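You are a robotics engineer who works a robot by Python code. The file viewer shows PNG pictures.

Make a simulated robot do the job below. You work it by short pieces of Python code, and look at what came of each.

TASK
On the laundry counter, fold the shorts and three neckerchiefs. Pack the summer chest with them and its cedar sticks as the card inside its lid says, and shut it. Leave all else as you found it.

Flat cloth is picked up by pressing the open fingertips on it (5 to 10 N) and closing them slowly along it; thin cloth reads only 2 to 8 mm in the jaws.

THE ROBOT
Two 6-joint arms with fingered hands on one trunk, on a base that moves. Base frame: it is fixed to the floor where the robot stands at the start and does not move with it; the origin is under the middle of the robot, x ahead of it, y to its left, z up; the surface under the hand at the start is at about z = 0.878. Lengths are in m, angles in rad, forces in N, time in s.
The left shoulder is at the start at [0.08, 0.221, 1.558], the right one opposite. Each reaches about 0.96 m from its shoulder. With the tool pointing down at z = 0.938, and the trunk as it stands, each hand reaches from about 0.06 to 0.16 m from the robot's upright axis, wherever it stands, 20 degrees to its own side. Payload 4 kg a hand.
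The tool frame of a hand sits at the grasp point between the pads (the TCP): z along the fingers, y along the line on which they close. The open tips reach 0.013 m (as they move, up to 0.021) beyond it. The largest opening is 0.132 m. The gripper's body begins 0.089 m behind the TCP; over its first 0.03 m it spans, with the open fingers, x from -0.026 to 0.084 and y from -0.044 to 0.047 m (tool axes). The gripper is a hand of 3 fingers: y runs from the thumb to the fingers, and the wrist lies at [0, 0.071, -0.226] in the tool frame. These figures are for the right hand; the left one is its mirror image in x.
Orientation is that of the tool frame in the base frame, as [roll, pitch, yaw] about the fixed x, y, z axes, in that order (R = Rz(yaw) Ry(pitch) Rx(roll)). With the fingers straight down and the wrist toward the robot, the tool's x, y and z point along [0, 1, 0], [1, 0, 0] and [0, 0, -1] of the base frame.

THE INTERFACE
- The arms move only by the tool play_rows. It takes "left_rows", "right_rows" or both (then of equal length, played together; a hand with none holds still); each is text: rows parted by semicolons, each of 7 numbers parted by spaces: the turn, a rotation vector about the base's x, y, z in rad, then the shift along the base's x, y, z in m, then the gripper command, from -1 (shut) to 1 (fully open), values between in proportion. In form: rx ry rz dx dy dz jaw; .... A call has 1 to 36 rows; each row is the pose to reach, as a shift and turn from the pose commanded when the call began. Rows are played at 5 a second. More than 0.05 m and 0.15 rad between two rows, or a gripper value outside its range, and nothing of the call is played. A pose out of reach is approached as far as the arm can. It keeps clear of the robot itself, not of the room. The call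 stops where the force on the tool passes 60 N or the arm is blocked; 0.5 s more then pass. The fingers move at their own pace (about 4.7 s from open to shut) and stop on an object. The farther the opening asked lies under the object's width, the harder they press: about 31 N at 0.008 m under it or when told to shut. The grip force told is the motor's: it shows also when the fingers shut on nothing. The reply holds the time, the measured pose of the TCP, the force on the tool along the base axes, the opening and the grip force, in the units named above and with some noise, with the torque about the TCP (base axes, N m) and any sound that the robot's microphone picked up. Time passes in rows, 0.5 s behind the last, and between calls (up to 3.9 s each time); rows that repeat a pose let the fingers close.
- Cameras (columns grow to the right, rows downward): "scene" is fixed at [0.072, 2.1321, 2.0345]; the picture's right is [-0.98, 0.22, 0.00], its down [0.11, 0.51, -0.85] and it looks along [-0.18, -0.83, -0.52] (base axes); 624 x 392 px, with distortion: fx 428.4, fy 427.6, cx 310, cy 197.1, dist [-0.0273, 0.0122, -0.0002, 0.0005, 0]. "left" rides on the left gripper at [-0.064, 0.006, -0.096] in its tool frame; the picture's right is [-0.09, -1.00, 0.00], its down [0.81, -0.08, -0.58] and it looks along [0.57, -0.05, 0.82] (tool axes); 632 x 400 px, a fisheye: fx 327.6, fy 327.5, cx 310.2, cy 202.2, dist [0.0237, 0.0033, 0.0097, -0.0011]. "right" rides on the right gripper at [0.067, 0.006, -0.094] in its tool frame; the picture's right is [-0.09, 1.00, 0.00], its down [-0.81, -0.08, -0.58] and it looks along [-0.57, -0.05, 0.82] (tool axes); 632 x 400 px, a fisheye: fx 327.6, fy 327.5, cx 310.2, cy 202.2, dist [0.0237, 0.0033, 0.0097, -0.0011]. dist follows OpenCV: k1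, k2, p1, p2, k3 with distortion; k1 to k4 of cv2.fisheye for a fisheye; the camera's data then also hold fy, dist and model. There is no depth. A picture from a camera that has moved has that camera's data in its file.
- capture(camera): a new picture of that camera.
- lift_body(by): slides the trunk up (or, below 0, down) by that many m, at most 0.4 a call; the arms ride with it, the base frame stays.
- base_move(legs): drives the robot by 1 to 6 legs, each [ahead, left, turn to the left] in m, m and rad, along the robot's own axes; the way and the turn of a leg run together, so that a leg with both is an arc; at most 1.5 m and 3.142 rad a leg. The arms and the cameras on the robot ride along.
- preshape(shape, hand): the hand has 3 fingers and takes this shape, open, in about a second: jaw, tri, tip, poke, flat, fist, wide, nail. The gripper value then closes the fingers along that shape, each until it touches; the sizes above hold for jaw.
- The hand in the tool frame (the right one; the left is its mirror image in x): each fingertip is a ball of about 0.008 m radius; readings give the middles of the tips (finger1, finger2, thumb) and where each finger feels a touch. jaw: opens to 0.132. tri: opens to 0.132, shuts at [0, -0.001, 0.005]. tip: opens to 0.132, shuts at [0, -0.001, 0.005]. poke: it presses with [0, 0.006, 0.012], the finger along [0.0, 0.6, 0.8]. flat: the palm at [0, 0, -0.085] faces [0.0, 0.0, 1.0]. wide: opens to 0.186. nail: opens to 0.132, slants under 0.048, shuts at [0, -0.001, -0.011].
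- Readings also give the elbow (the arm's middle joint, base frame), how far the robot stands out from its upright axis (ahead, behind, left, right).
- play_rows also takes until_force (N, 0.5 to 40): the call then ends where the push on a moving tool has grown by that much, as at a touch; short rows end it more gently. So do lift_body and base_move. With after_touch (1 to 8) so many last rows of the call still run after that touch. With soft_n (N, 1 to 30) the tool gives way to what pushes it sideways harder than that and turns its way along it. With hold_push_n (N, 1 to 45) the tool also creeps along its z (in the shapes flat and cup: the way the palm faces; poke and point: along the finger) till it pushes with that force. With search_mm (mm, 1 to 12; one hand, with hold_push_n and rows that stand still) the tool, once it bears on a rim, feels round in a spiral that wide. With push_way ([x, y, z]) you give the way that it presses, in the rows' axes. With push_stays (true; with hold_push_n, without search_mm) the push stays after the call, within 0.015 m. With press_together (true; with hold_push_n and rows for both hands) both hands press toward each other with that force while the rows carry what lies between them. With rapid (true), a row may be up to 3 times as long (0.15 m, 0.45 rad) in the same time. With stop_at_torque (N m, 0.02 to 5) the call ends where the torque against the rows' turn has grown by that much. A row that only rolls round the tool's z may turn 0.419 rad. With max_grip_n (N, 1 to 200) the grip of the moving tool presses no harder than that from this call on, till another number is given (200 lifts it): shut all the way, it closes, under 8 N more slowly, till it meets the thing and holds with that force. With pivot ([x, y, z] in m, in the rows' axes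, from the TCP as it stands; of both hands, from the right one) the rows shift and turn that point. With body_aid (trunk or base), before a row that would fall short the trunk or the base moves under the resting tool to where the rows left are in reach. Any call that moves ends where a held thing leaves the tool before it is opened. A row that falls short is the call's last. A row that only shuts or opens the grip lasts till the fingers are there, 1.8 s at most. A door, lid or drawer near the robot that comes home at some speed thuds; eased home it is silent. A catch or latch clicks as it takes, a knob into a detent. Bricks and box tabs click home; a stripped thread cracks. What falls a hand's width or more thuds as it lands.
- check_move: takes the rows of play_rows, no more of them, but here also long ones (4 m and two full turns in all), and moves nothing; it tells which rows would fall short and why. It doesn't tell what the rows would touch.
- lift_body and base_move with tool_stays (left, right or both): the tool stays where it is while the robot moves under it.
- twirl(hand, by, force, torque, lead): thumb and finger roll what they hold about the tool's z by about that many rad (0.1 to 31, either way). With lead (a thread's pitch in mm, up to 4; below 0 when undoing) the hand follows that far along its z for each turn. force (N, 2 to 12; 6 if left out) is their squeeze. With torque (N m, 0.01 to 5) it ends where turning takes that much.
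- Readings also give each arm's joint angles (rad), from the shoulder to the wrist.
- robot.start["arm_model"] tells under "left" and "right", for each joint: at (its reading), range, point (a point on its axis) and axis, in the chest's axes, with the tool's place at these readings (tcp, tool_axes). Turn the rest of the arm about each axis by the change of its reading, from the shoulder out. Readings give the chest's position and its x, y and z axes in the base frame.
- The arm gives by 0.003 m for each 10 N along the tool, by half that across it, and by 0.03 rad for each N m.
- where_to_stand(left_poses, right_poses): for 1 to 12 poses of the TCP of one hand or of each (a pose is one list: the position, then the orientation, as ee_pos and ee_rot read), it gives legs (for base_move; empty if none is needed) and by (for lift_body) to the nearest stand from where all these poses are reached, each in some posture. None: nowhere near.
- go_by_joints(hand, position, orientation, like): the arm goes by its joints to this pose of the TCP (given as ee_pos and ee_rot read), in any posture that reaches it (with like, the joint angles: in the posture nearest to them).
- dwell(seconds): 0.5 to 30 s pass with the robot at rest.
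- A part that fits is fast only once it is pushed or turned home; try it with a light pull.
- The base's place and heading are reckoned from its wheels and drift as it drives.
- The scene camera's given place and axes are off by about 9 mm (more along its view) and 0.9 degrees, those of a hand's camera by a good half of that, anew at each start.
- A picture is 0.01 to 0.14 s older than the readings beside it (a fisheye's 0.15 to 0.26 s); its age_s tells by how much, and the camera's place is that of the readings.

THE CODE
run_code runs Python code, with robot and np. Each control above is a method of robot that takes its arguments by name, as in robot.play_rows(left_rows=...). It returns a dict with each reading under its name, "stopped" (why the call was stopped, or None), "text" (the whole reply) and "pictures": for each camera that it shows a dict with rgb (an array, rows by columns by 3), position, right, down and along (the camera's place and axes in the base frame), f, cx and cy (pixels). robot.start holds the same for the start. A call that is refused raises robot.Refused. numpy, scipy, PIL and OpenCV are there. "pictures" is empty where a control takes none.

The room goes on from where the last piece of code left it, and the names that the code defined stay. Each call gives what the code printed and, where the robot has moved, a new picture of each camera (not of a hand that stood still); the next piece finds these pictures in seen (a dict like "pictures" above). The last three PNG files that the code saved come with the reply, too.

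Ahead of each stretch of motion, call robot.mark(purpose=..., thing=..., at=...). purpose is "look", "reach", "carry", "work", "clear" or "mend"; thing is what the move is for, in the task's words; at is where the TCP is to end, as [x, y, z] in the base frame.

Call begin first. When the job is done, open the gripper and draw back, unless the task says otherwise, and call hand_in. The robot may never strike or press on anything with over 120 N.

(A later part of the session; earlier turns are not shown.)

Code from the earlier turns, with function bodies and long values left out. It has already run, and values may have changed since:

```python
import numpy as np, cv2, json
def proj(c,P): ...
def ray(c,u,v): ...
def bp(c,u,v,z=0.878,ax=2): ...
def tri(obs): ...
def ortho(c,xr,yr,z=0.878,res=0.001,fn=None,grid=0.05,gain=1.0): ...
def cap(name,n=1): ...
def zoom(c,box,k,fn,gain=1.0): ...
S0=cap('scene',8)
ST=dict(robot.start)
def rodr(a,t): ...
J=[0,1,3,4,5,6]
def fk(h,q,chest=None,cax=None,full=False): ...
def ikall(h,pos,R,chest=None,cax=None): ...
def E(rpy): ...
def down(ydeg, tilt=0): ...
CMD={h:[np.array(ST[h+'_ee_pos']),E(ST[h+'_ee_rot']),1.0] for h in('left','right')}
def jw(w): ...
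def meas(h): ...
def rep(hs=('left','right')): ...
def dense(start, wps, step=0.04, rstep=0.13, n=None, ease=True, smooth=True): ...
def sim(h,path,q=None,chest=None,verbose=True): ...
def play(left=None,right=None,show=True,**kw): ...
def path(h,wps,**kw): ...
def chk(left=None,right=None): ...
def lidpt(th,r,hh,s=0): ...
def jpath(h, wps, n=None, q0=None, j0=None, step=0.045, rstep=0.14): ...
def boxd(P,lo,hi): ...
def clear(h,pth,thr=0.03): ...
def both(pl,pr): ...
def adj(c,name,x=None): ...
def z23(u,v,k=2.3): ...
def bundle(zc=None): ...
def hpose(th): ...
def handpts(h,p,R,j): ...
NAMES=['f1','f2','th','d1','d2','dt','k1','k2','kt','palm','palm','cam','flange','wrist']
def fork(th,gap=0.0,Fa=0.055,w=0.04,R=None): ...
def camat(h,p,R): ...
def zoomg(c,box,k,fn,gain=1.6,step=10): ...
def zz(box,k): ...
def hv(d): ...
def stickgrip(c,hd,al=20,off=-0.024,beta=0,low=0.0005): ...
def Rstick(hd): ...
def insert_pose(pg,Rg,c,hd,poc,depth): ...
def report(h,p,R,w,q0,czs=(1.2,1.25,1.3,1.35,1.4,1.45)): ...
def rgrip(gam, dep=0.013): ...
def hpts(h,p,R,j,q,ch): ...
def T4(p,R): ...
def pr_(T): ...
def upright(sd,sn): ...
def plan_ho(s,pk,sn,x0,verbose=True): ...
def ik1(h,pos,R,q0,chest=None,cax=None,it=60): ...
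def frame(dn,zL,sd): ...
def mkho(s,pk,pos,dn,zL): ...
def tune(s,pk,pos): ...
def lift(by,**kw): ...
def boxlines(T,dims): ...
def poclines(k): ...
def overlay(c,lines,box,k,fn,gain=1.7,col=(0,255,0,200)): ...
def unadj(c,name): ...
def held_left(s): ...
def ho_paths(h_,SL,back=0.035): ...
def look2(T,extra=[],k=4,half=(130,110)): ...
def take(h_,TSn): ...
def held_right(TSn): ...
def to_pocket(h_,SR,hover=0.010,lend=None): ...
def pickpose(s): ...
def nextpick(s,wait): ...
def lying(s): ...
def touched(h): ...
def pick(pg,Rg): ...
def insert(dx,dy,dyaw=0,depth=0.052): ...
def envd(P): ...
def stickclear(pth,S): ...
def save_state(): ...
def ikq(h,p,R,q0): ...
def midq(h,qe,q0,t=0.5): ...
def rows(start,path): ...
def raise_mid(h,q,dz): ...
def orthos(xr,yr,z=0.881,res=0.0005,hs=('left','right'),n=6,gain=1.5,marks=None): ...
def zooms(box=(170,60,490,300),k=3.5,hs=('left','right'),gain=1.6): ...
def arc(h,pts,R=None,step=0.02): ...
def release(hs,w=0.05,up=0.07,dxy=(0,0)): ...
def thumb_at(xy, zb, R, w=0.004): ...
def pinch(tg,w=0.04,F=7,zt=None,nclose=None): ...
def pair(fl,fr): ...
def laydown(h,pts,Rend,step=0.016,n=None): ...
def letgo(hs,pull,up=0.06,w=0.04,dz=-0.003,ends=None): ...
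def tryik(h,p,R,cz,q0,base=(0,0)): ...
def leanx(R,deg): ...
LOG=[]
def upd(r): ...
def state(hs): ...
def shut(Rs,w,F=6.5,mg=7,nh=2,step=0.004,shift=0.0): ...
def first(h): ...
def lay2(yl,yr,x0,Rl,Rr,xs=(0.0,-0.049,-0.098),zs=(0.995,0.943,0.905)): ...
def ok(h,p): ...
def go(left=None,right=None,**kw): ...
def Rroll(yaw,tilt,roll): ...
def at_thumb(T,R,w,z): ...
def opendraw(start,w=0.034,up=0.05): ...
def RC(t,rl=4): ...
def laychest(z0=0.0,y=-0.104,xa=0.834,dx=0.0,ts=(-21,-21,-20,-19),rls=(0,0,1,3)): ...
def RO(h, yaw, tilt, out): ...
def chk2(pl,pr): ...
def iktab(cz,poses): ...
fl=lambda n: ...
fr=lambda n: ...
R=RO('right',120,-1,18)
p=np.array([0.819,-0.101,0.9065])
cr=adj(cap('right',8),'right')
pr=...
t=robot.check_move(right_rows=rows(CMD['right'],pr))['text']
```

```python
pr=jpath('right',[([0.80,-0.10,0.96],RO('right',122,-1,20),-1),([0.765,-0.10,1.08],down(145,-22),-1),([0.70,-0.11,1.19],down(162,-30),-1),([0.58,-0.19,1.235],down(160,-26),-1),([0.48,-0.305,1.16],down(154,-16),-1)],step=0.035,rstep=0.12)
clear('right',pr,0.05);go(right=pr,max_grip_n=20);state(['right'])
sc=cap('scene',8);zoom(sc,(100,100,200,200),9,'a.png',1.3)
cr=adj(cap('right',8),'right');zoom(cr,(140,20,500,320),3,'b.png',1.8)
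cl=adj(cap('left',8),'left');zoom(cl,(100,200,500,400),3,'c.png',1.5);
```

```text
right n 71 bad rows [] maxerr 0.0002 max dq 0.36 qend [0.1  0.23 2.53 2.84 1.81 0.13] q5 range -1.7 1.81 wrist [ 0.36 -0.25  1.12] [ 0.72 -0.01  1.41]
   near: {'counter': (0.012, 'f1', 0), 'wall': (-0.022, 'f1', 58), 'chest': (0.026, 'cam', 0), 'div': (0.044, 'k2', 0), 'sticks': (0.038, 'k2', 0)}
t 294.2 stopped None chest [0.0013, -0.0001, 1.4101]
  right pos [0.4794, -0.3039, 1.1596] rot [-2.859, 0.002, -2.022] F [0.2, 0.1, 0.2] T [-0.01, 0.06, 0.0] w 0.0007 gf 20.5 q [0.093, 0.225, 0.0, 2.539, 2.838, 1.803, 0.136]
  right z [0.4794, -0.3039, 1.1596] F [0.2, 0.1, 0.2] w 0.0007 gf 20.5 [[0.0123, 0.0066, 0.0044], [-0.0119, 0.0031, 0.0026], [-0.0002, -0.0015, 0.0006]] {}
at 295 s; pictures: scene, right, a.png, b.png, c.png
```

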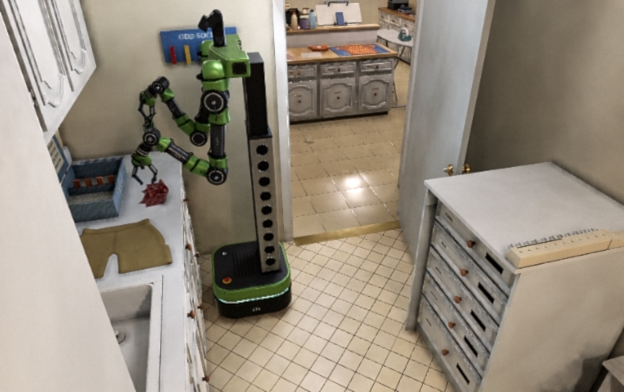

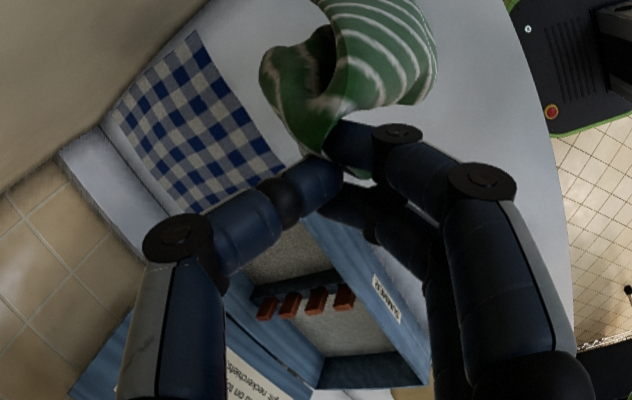

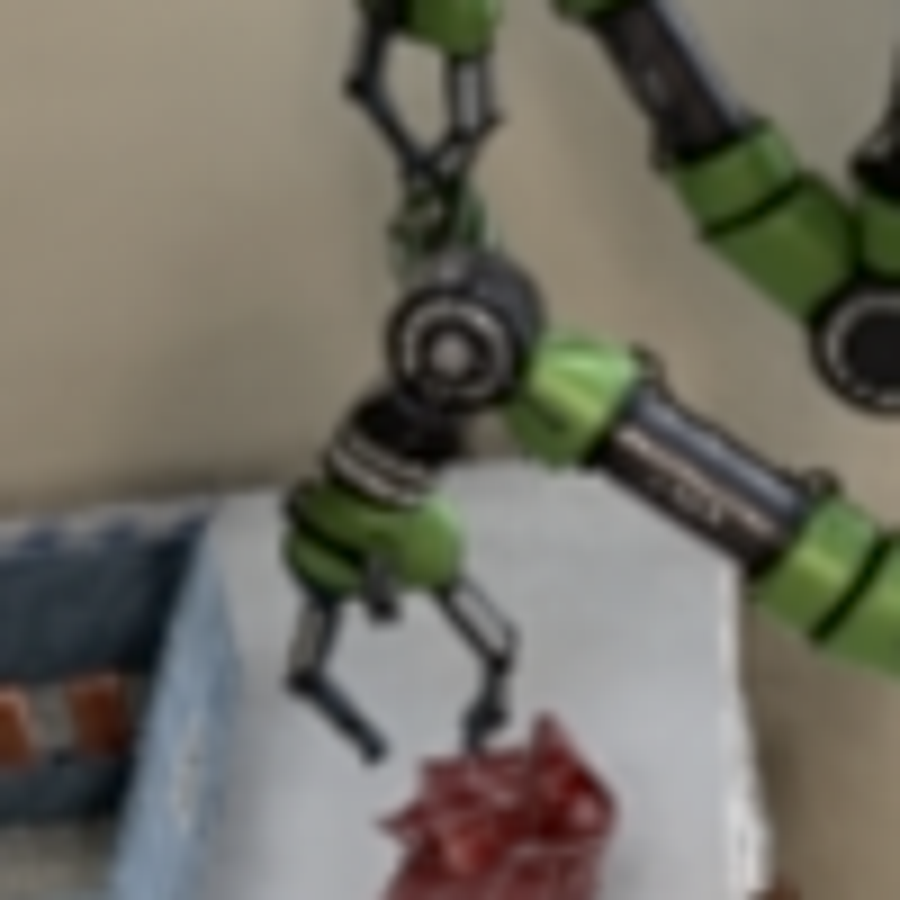

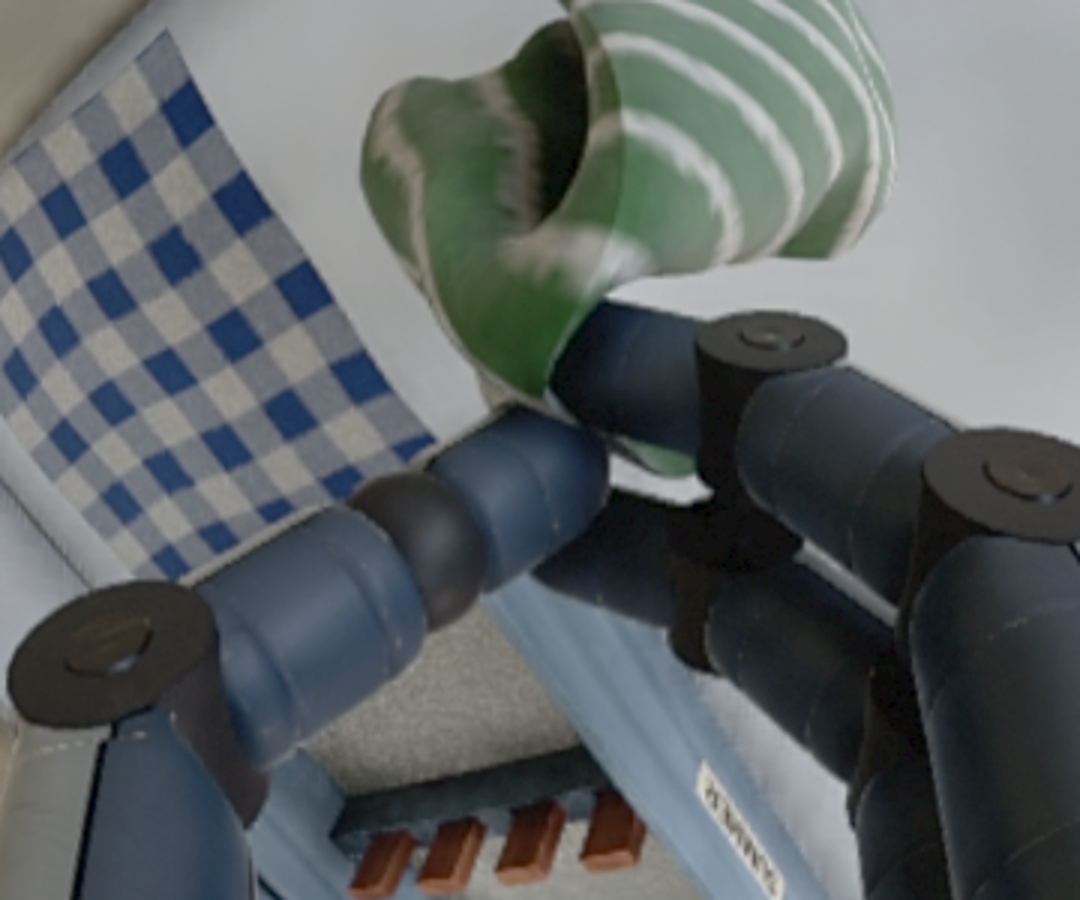

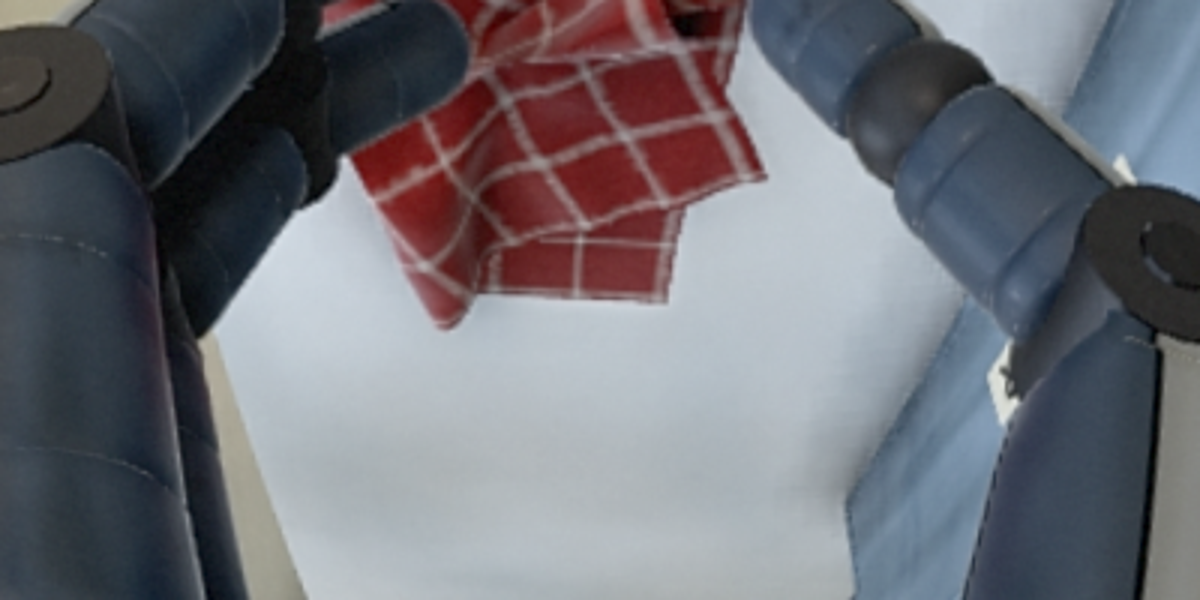

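```python
ys=[]
for i,x in enumerate(pr):
    P,rr=handpts('right',*x);k=(P[:,1]-rr).argmin();ys.append((round(float(P[k,1]-rr[k]),3),i,NAMES[k],np.round(P[k],2).tolist()))
print(sorted(ys)[:4])
for u,v in ((100,124),(130,85),(160,50),(200,8)): print(np.round(bp(cr,u,v,0.88),3))
print([(l['time'],l['stopped'],l['right_ft_force'],l.get('sound')) for l in LOG[-3:]]);print([k for k in LOG[-1].keys() if not k.startswith(('left','right'))]);print(LOG[-2]['text'][-600:])
ortho(cr,(0.35,1.0),(-0.55,-0.15),z=0.88,res=0.0007,fn='a.png',gain=1.5);
```

```text
[(-0.476, 58, 'f1', [0.44, -0.47, 1.4]), (-0.475, 59, 'f1', [0.45, -0.47, 1.37]), (-0.474, 57, 'f1', [0.43, -0.47, 1.42]), (-0.471, 56, 'f2', [0.44, -0.46, 1.43])]
[ 0.98  -0.447  0.88 ]
[ 0.846 -0.454  0.88 ]
[ 0.751 -0.459  0.88 ]
[ 0.656 -0.464  0.88 ]
[(277.8, None, [0.0, -0.2, 2.0], None), (286.4, None, [2.4, 1.2, -1.2], None), (294.2, None, [0.2, 0.1, 0.2], None)]
['stopped', 'text', 'time', 'trunk travel left (down, up)', 'robot x, y, heading', 'stands out', 'chest position', 'chest axes']
orque: [0.18, -0.44, 0.21]
right_grip_width: 0.0021
right_gripper_force: 19.9
right_shape: jaw
right_fingertips: [[0.0118, 0.0068, 0.0046], [-0.0118, 0.0032, 0.002], [-0.0003, -0.0021, 0.0005]]
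right_joint angles: [0.021, 0.278, 0.0, 2.517, 1.016, -0.522, -1.836]
right_elbow: [0.219, -0.224, 1.059]
right joints allow a turn about the tool's z of: [5.585, -0.175]
trunk travel left (down, up): [-0.661, 0.179]
robot x, y, heading: [-0.0019, 0.0013, -0.006]
stands out: [0.53, 0.29, 0.3, 0.29]
chest position: [0.0014, 0.0, 1.4101]
chest axes: [[1.0, 0.0, -0.001], [0.0, 1.0, 0.0], [0.001, 0.0, 1.0]]
at 295 s; pictures: a.png
```

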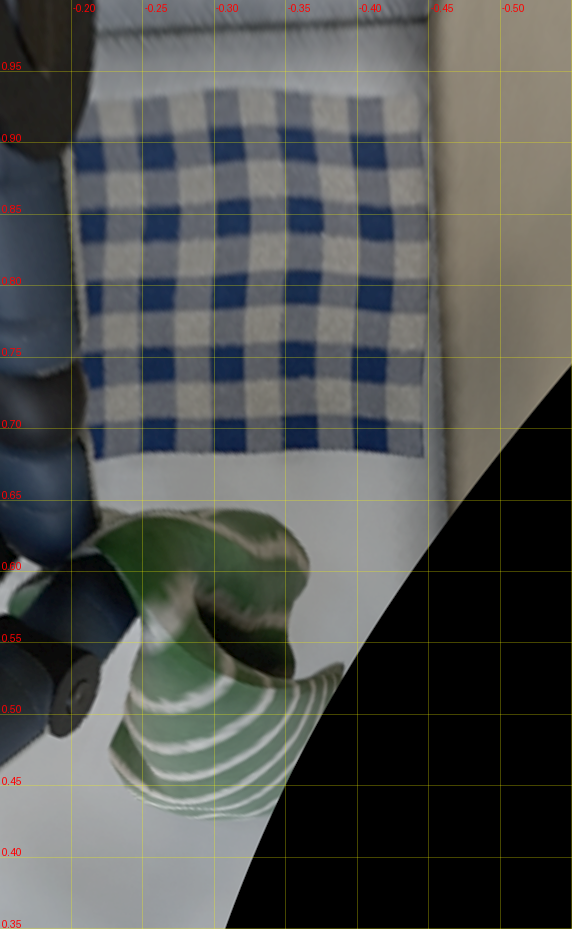

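```python
s0=S0 if 'rgb' in S0 else None
a=zoom(s0,(140,10,230,90),6,'a.png',1.1);b=zoom(sc,(140,10,230,90),6,'b.png',1.1)
sa=adj(sc,'scene')
for u,v in ((160,33),(166,64),(200,28),(170,50),(171,62)): print(np.round(bp(sa,u,v,-0.475,1),3))
_jp=jpath
def jpath(h,wps,n=None,q0=None,j0=None,step=0.045,rstep=0.14):
    q=np.array(ST[h+'_joint angles'] if q0 is None else q0,float)
    if q0 is None: q,_=ik1(h,CMD[h][0],CMD[h][1],q)
    prev=(*fk(h,q),0);W=[]
    for w in wps:
        if len(w)==2: q=np.array(w[0],float);W.append(w);prev=(*fk(h,q),0);continue
        q2,e=ik1(h,np.array(w[0],float),w[1],q,it=200)
        if e>1e-3 or np.abs(q2-q).max()>1.7 or q2[5]*q[5]<0: raise RuntimeError('no near posture %s %s e=%.3f %s'%(h,w[0],e,np.round(q2,2)))
        q=q2;W.append((q.copy(),w[2]))
    return _jp(h,W,n=n,q0=q0,j0=j0,step=step,rstep=rstep)
def minclear(h,pth):
    Q,es=sim(h,pth,verbose=False);best={}
    for i,((p,R,j),q) in enumerate(zip(pth,Q)):
        P,r=handpts(h,p,R,j);pts=fk(h,q,full=True)[2]
        P=np.vstack([P,pts[3],(pts[3]+pts[5])/2]);r=np.r_[r,0.065,0.04]
        for k,d in envd(P).items(): best[k]=min(best.get(k,9),float((d-r).min()))
    return best
def go(left=None,right=None,allow=(),maxrows=40,**kw):
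    for h,p in(('left',left),('right',right)):
        if not p: continue
        if not ok(h,p): sim(h,p);raise RuntimeError('unreachable '+h)
        if len(p)>maxrows: raise RuntimeError('long path %d'%len(p))
        b={k:round(v,3) for k,v in minclear(h,p).items() if v<(-0.004 if k=='counter' else 0.004) and k not in allow}
        if b: raise RuntimeError('too near %s %s'%(h,b))
    r=play(left,right,**kw)
    if r['stopped'] and 'until_force' not in kw: raise RuntimeError(r['stopped'])
    return r
qF=np.array(ST['right_joint angles'])
def feas(h,p,R,q0=None,cz=None):
    ch=np.array(ST['chest position'],float);ch[2]=cz or ch[2]
    q,e=ik1(h,np.array(p,float),R,np.array(ST[h+'_joint angles']) if q0 is None else np.array(q0,float),ch,it=300);return np.round(q[J],2).tolist() if e<1e-3 else None
q1=[0,0.3,0,1.5,2.6,1.0,0.4]
for p,t in (((0.43,-0.29,0.895),0),((0.43,-0.21,0.895),0),((0.5,-0.21,1.02),0),((0.40,-0.21,0.905),-20),((0.47,-0.12,0.895),0),((0.47,-0.02,0.895),0),((0.66,-0.14,1.125),-5),((0.83,-0.14,1.005),-14),((0.745,-0.14,0.92),-16)):
    print(p,[max([yw for yw in range(130,205,2) if feas('right',p,RO('right',yw,t,o),q1)] or [0]) for o in (0,-3,-6)])
```

```text
[ 0.345 -0.475  1.583]
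[ 0.341 -0.475  1.413]
[ 0.126 -0.475  1.6  ]
[ 0.307 -0.475  1.489]
[ 0.312 -0.475  1.422]
(0.43, -0.29, 0.895) [148, 154, 158]
(0.43, -0.21, 0.895) [162, 166, 172]
(0.5, -0.21, 1.02) [160, 164, 168]
(0.4, -0.21, 0.905) [174, 178, 182]
(0.47, -0.12, 0.895) [174, 178, 182]
(0.47, -0.02, 0.895) [186, 190, 196]
(0.66, -0.14, 1.125) [168, 172, 176]
(0.83, -0.14, 1.005) [172, 176, 180]
(0.745, -0.14, 0.92) [174, 178, 182]
at 295 s; pictures: a.png, b.png
```

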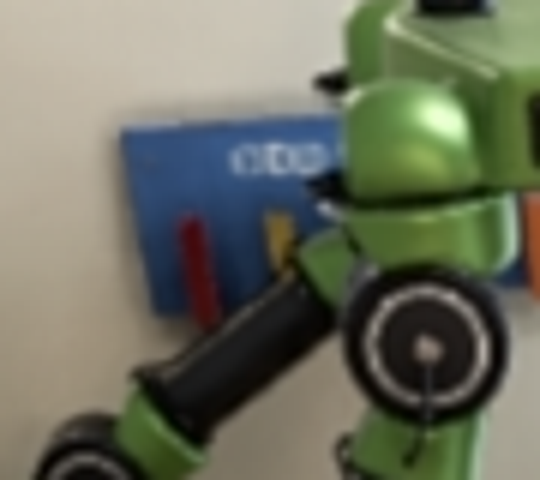

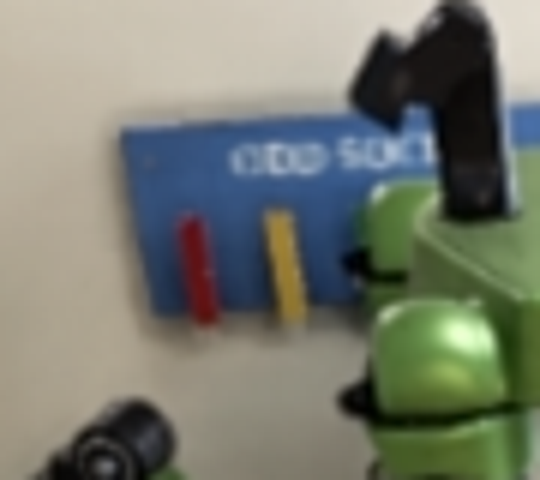

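```python
robot.mark(purpose="mend",thing="green neckerchief",at=[0.425,-0.115,0.91])
pr=path('right',[([0.468,-0.322,1.12],down(138,-14),-1),([0.455,-0.27,1.055],down(128,-10),-1),([0.44,-0.19,0.975],down(122,-6),-1),([0.425,-0.115,0.912],down(122,-8),-1)],step=0.022,rstep=0.08)
clear('right',pr,0.04);both([tuple(CMD['left'])],pr);go(right=pr);state(['right'])
cs=orthos((0.32,0.60),(-0.42,-0.03),z=0.888,res=0.0004)
```

```text
right n 19 bad rows [] maxerr 0.0002 max dq 0.08 qend [-0.58 -0.05  2.01  2.26  1.84  1.29] q5 range 1.76 1.84 wrist [ 0.36 -0.25  1.13] [ 0.39 -0.03  1.35]
   near: {'counter': (0.02, 'f1', 18)}
   arms apart: (0.13, 18, (np.int64(17), np.int64(13)))
t 300.4 stopped None chest [0.0011, 0.0001, 1.4101]
  right pos [0.4249, -0.1146, 0.9114] rot [-3.0, 0.002, -2.581] F [0.1, -0.4, 0.0] T [0.04, 0.02, 0.01] w 0.0007 gf 20.3 q [-0.586, -0.059, 0.0, 2.009, 2.26, 1.838, 1.299]
  right z [0.4249, -0.1146, 0.9114] F [0.1, -0.4, 0.0] w 0.0007 gf 20.3 [[0.0123, 0.0066, 0.0044], [-0.0119, 0.0031, 0.0026], [-0.0004, -0.0019, 0.0001]] {}
at 300 s; pictures: scene, right, a.png, b.png
```

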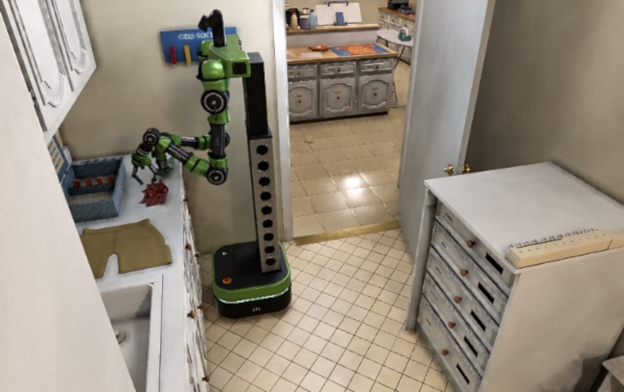

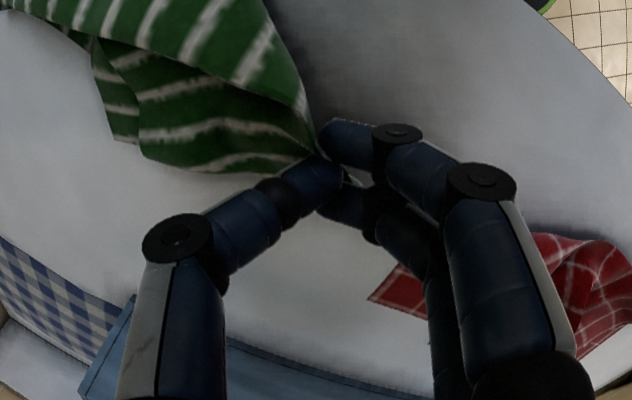

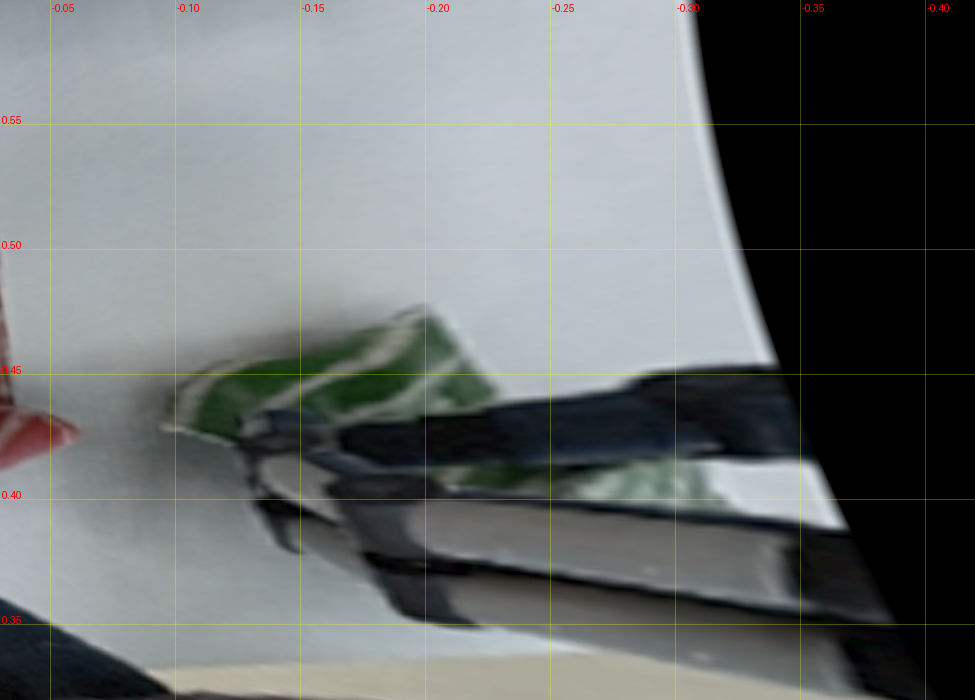

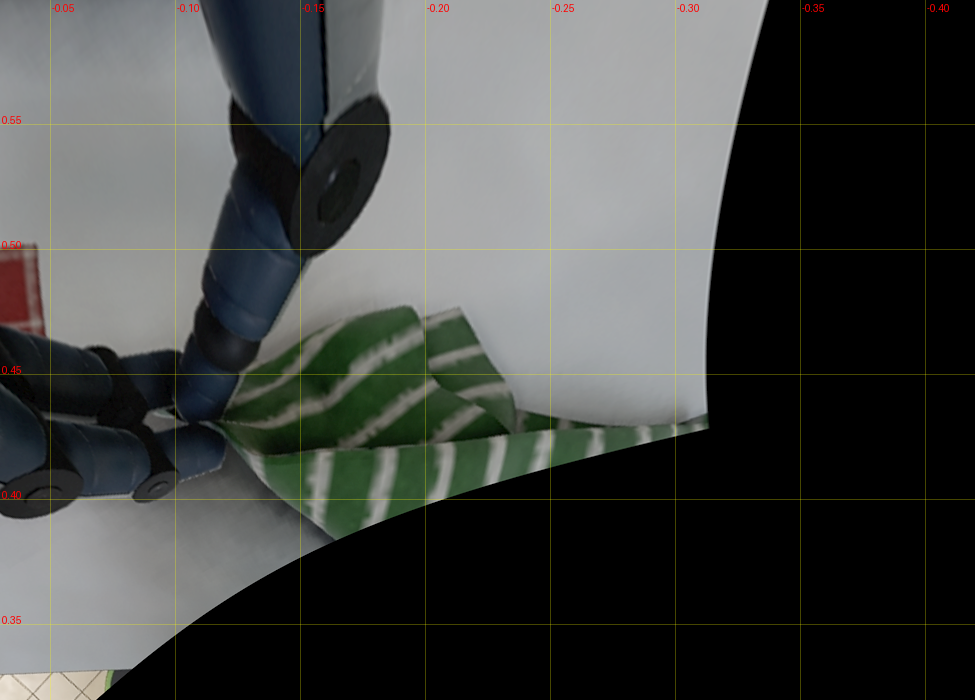

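```python
robot.mark(purpose="mend",thing="green neckerchief",at=[0.42,-0.29,0.975])
p,R,j=CMD['right']
r0=[(p,R,jw(0.012)),(p,R,jw(0.018)),(p+[0,0,0.002],R,jw(0.024)),(p+[0,0,0.012],R,jw(0.028))]
pr=r0+dense(r0[-1],[(p+[0,-0.02,0.045],None,jw(0.034)),([0.42,-0.295,0.975],down(146,0),jw(0.04))],step=0.035)
pl=[tuple(CMD['left'])]*4+jpath('left',[([0.445,0.03,0.995],down(182,1.5),jw(0.036)),([0.43,-0.105,0.975],down(178,1.5),jw(0.036))],n=len(pr)-3)
both(pl,pr);go(pl,pr)
cs=orthos((0.32,0.56),(-0.40,-0.04),z=0.89,res=0.00035)
```

```text
arms apart: (0.049, 11, (np.int64(13), np.int64(13)))
t 304.9 stopped None chest [0.0011, -0.0006, 1.4101]
  left pos [0.43, -0.1055, 0.9743] rot [3.115, 0.005, -1.608] F [0.5, 0.3, -1.2] T [-0.03, 0.0, -0.04] w 0.0345 gf 0.2 q [-0.852, 0.227, 0.0, 1.902, -0.475, -1.623, -2.478]
  right pos [0.4203, -0.295, 0.9743] rot [-3.136, 0.002, -2.168] F [0.0, 0.2, -0.2] T [-0.05, 0.01, 0.0] w 0.0391 gf 0.1 q [0.119, -0.154, 0.0, 2.339, 2.84, 1.539, 0.386]
at 305 s; pictures: scene, right, left, a.png, b.png
```

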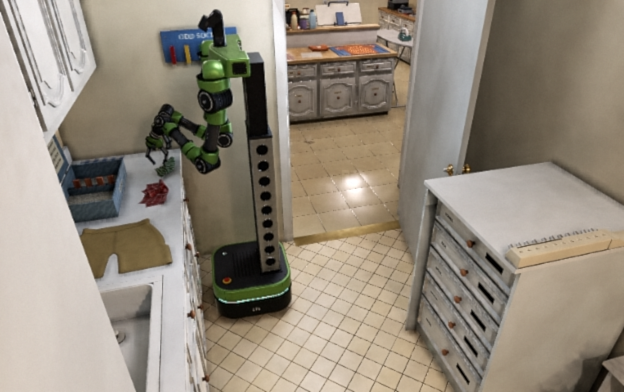

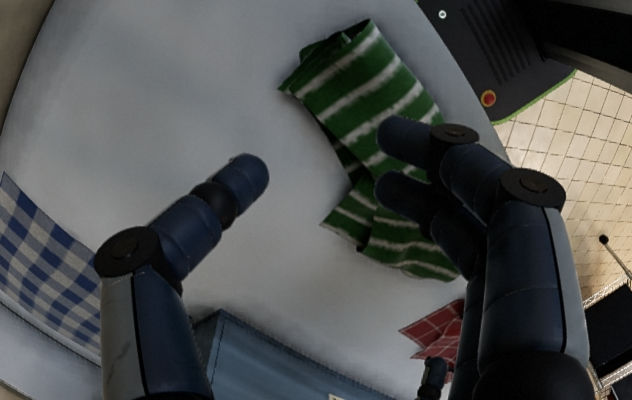

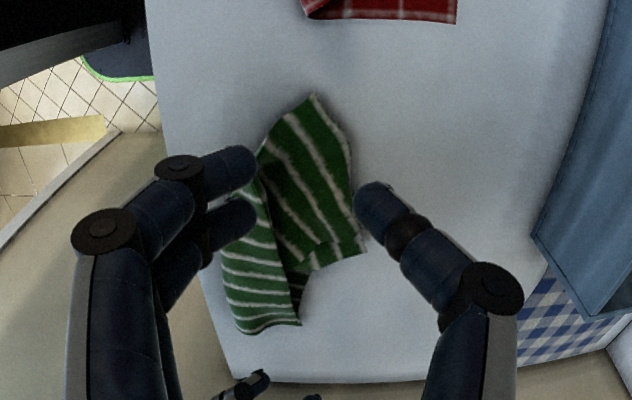

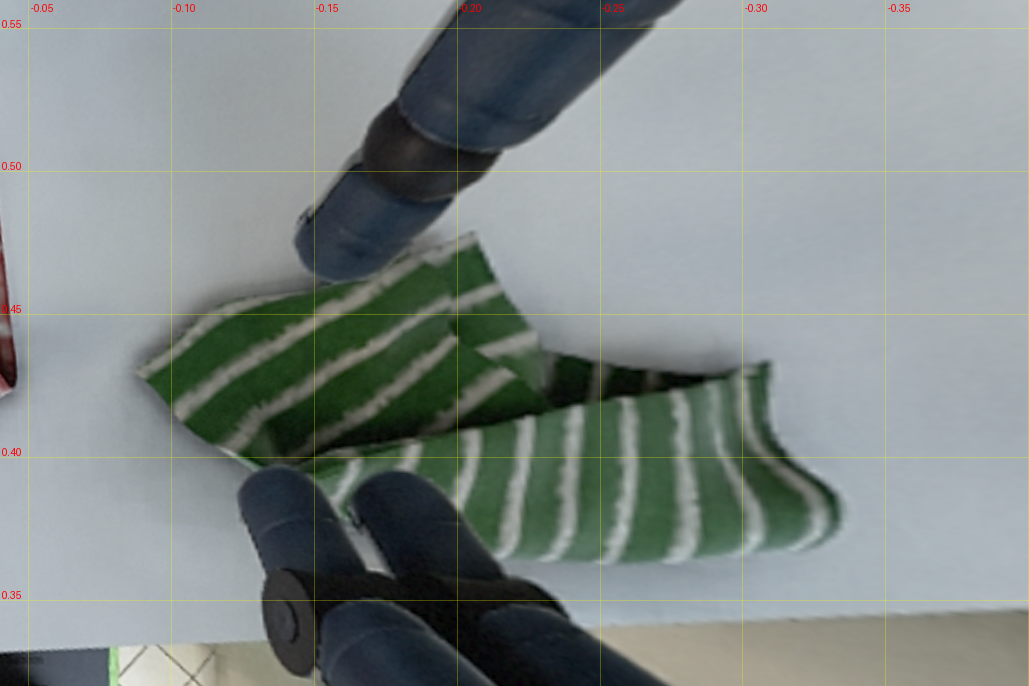

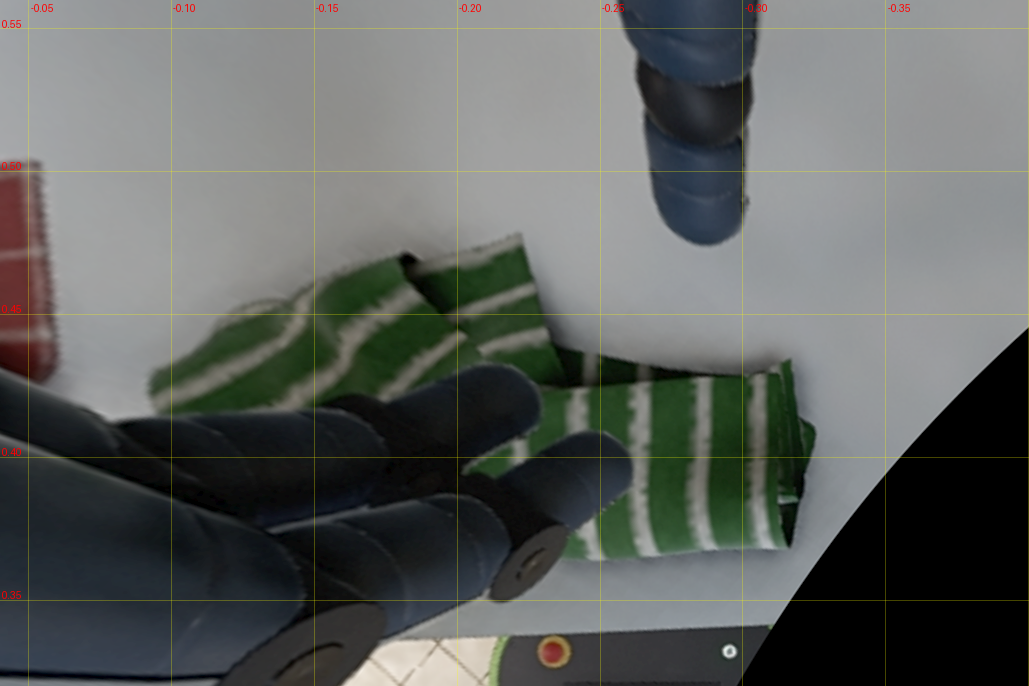

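```python
robot.mark(purpose="mend",thing="green neckerchief",at=[0.415,-0.111,0.893])
RLg=down(156,1.5);print(feas('left',[0.415,-0.111,0.895],RLg))
pl=path('left',[([0.416,-0.110,0.925],RLg,jw(0.026)),([0.415,-0.111,0.8955],RLg,jw(0.026))],step=0.022)
both(pl,[tuple(CMD['right'])]);go(pl,show=False);state(['left'])
cl=adj(cap('left',6),'left');zoom(cl,(160,60,480,320),3,'a.png',1.6);
```

```text
[-0.83, 0.11, 1.81, -0.26, -1.3, -2.74]
   arms apart: (0.051, 0, (np.int64(13), np.int64(13)))
  left z [0.4145, -0.111, 0.8953] F [-0.5, 0.3, -1.7] w 0.0251 gf 0.1 [[-0.0119, 0.0197, 0.0048], [0.0116, 0.0212, 0.0053], [-0.0001, -0.0219, 0.0039]] {}
at 306 s; pictures: scene, left, a.png
```

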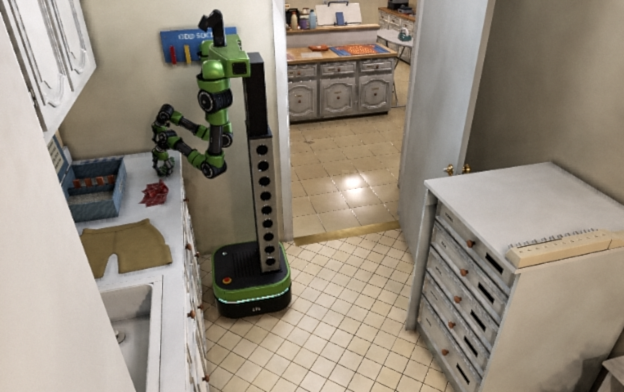

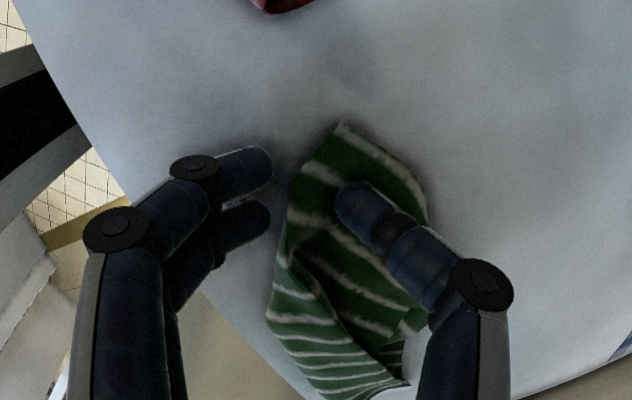

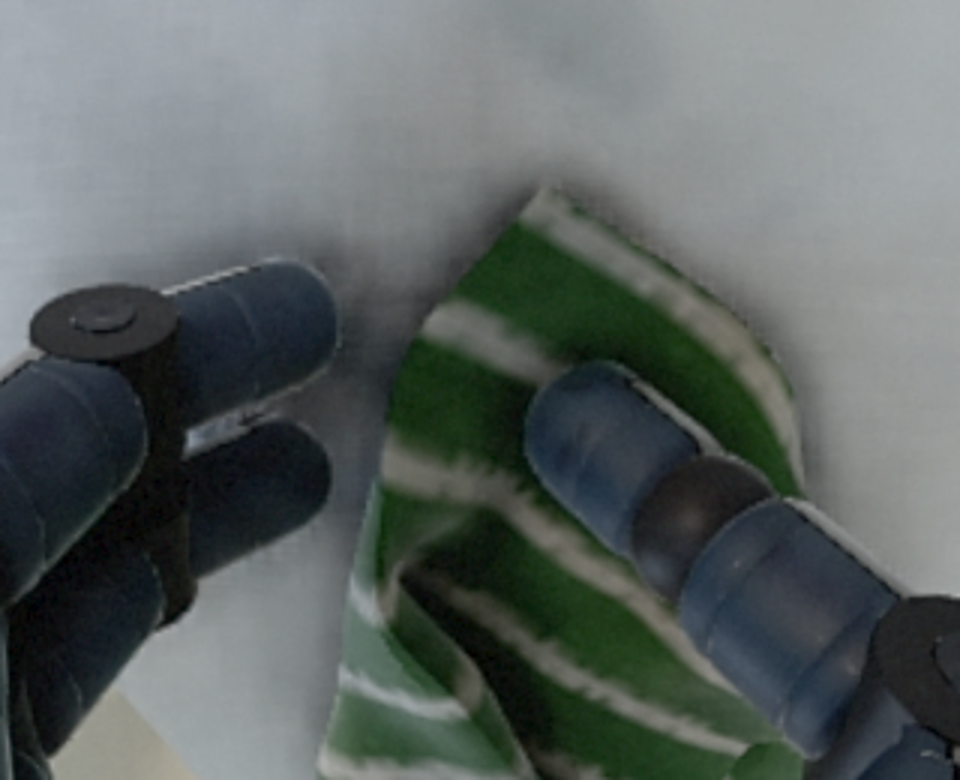

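```python
r=shut({'left':RLg},0.026,F=5.5,nh=2)
if r['stopped']: raise RuntimeError
f=first('left')
pl=f+dense(f[-1],[([0.418,-0.112,0.93],None,-1),([0.425,-0.118,0.96],down(168,1.5),-1)],step=0.018)
both(pl,[tuple(CMD['right'])]);go(pl,max_grip_n=18);state(['left'])
cs=zooms(box=(180,0,500,360),k=2.8,gain=1.7)
```

```text
stopped: None
  left z [0.4147, -0.1117, 0.8909] F [-0.2, -0.6, 6.0] w 0.0057 gf 7.3 [[-0.0124, 0.0079, 0.0045], [0.012, 0.006, 0.0035], [0.0, -0.0074, 0.002]] {'left_mean force': [0.53, -0.18, 4.49], 'left_touch': [None, [0.0121, 0.0037, 0.0128], None]}
   arms apart: (0.047, 6, (np.int64(13), np.int64(13)))
t 312.1 stopped None chest [0.0012, -0.0007, 1.4101]
  left pos [0.4243, -0.1178, 0.9561] rot [3.115, 0.0, -1.784] F [-0.1, 0.2, -2.3] T [-0.02, -0.13, -0.06] w 0.0028 gf 17.9 q [-0.859, 0.199, 0.0, 1.881, -0.386, -1.517, -2.588]
  left z [0.4243, -0.1178, 0.9561] F [-0.1, 0.2, -2.3] w 0.0028 gf 17.9 [[-0.0119, 0.0054, 0.0036], [0.0125, 0.005, 0.0043], [0.0004, -0.0058, 0.0005]] {}
at 312 s; pictures: scene, left, a.png, b.png
```

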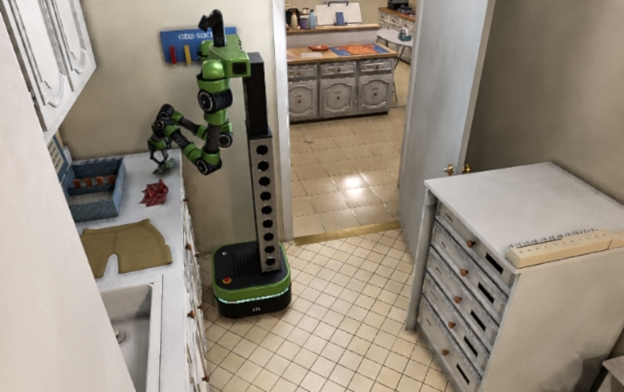

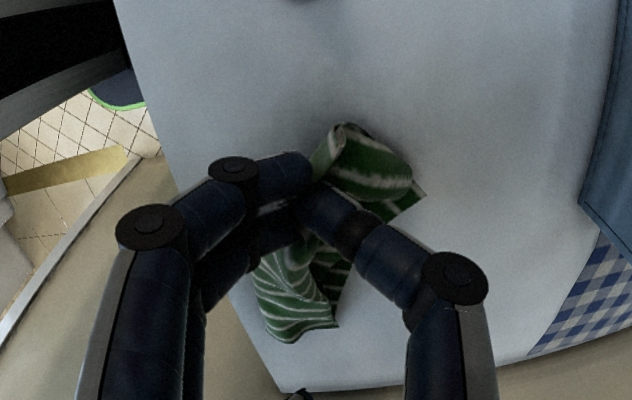

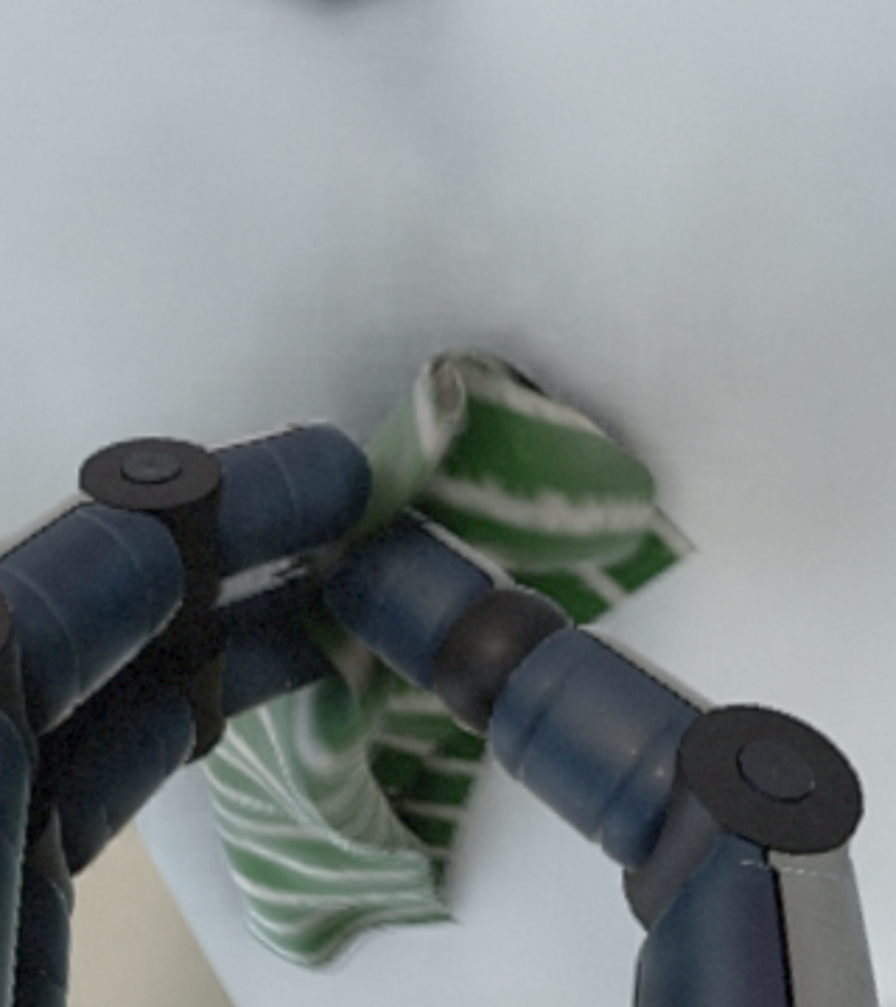

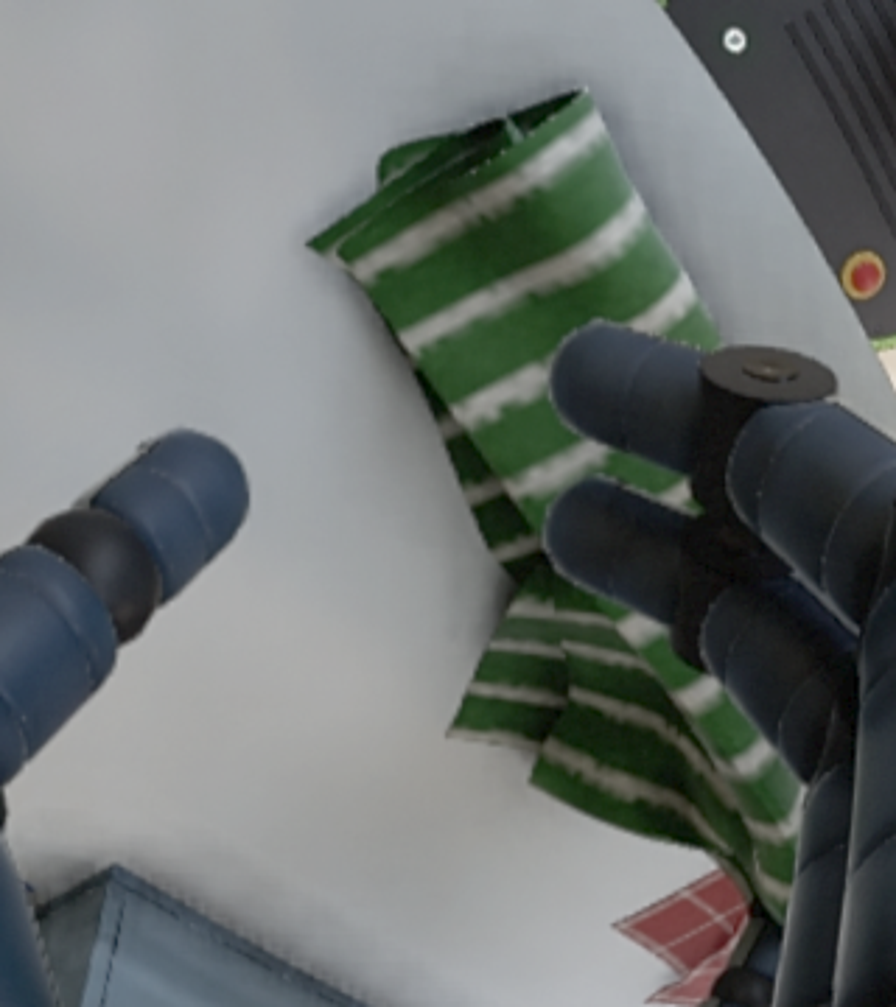

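```python
cl,cr=cs['left'],cs['right']
zoomg(cl,(270,250,360,350),10,'a.png',1.5,step=10);zoomg(cr,(270,20,430,210),5,'b.png',1.7,step=10)
Z=zz((180,0,500,360),2.8)
poly=[Z(*p) for p in ((368,765),(375,795),(392,822),(422,855),(432,880),(440,905),(455,918))]
poly=np.array(poly);tt=np.linspace(0,len(poly)-1,200);PL=np.stack([np.interp(tt,np.arange(len(poly)),poly[:,i]) for i in range(2)],1)
for p in ((335,252),(355,275),(405,340),(455,412),(515,495)):
    u=Z(*p);best=min(((tri([(cl,*q),(cr,*u)]),q) for q in PL),key=lambda a:a[0][1][0]);print(p,np.round(best[0][0],4),round(best[0][1][0],4),np.round(best[1],1))
```

```text
(335, 252) [ 0.4269 -0.3057  0.8809] 0.0 [336.8 322.9]
(355, 275) [ 0.4265 -0.2993  0.8826] 0.0 [336.1 320.5]
(405, 340) [ 0.4261 -0.2825  0.8895] 0.0 [334.7 316.2]
(455, 412) [ 0.4259 -0.2655  0.8982] 0.0 [333.5 312.7]
(515, 495) [ 0.4253 -0.2453  0.9075] 0.0 [331.2 307.1]
at 312 s; pictures: a.png, b.png
```

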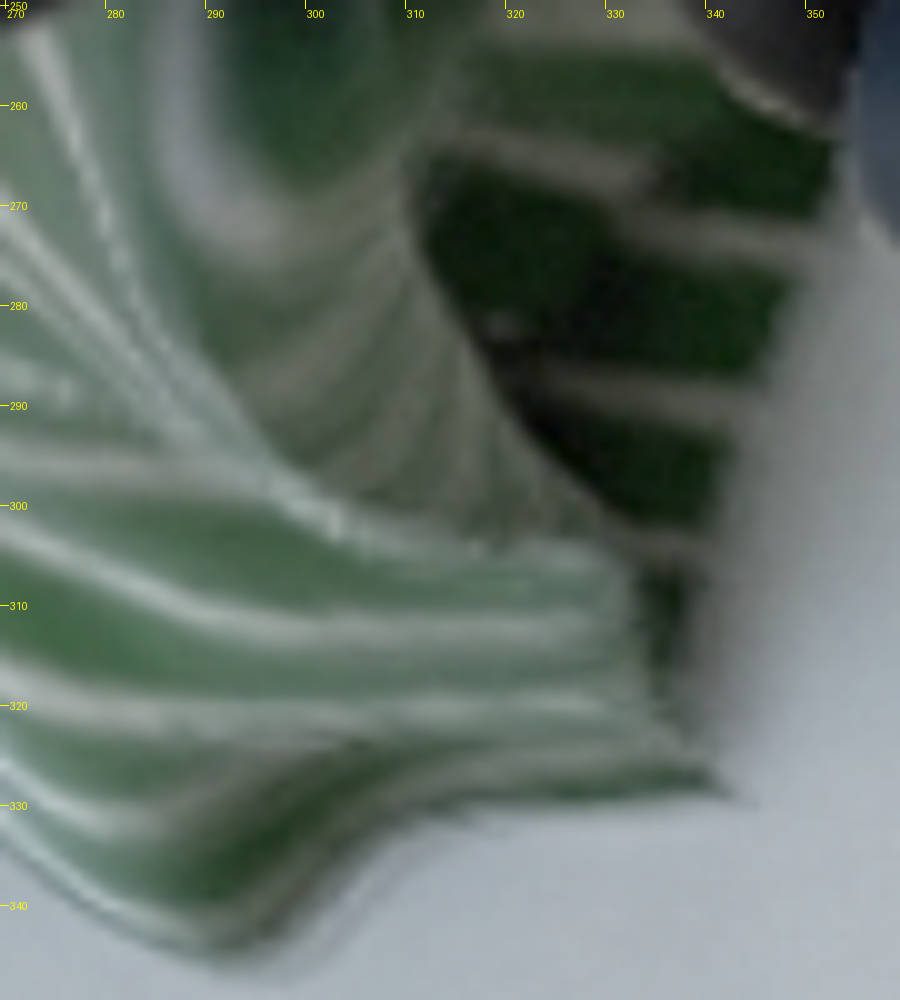

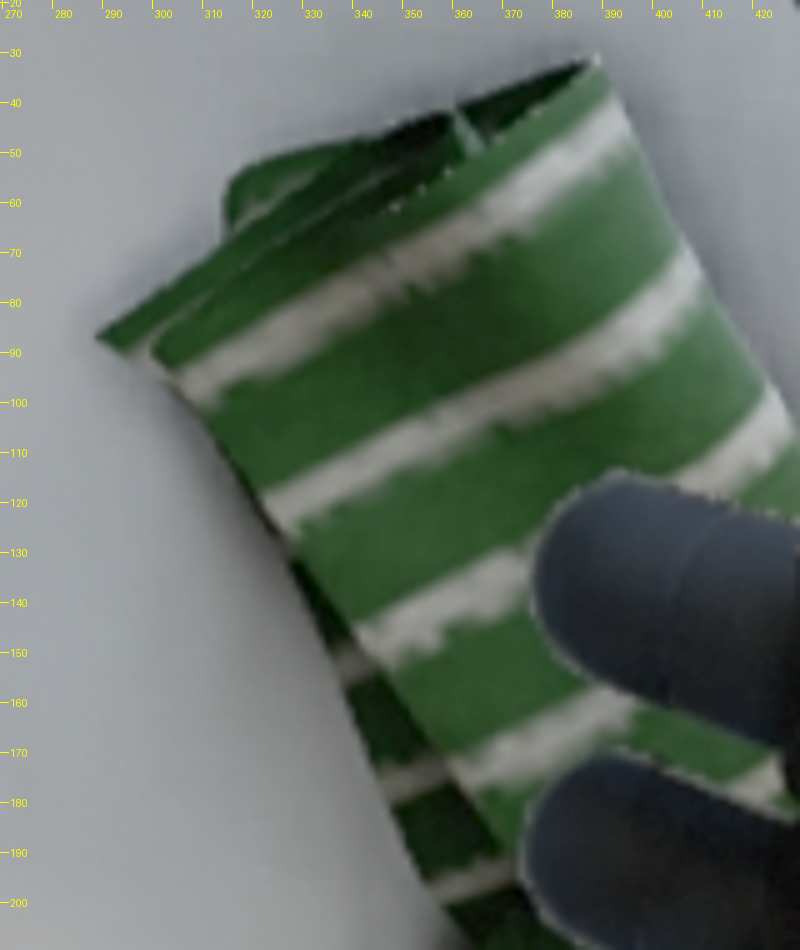

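```python
pl=path('left',[([0.418,-0.112,1.005],down(170,1.5),-1)],step=0.018)
pr=path('right',[([0.43,-0.285,0.965],down(147,4),jw(0.034))],n=len(pl))
both(pl,pr);go(pl,pr)
cl=adj(cap('left',8),'left');cr=adj(cap('right',8),'right')
zoomg(cl,(240,200,380,340),7,'a.png',1.6,step=10);zoomg(cr,(270,20,470,300),3.5,'b.png',1.7,step=20);
```

```text
arms apart: (0.048, 0, (np.int64(13), np.int64(13)))
right n 4 bad rows [2, 3] maxerr 0.0043 max dq 0.02 qend [ 0.11 -0.09  2.26  2.86  1.6   0.38] q5 range 1.56 1.6 wrist [ 0.37 -0.26  1.2 ] [ 0.38 -0.26  1.2 ]
Traceback (most recent call last):
  File "code141", line 3, in <module>
    both(pl,pr);go(pl,pr)
                ~~^^^^^^^
  File "code135", line 26, in go
    if not ok(h,p): sim(h,p);raise RuntimeError('unreachable '+h)
                             ^^^^^^^^^^^^^^^^^^^^^^^^^^^^^^^^^^^^
RuntimeError: unreachable right
at 312 s; pictures: none, as the robot has not moved
```

```python
go(pl)
cl=adj(cap('left',8),'left');cr=adj(cap('right',8),'right')
zoomg(cl,(240,200,380,340),7,'a.png',1.6,step=10);zoomg(cr,(270,20,490,330),3.2,'b.png',1.7,step=20);
```

```text
t 313.7 stopped None chest [0.001, -0.0006, 1.4101]
  left pos [0.418, -0.1116, 1.0012] rot [3.115, 0.0, -1.747] F [0.5, 0.1, -2.4] T [0.0, -0.03, -0.07] w 0.0028 gf 18.1 q [-0.866, 0.236, 0.0, 1.977, -0.408, -1.655, -2.606]
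at 314 s; pictures: scene, left, a.png, b.png
```

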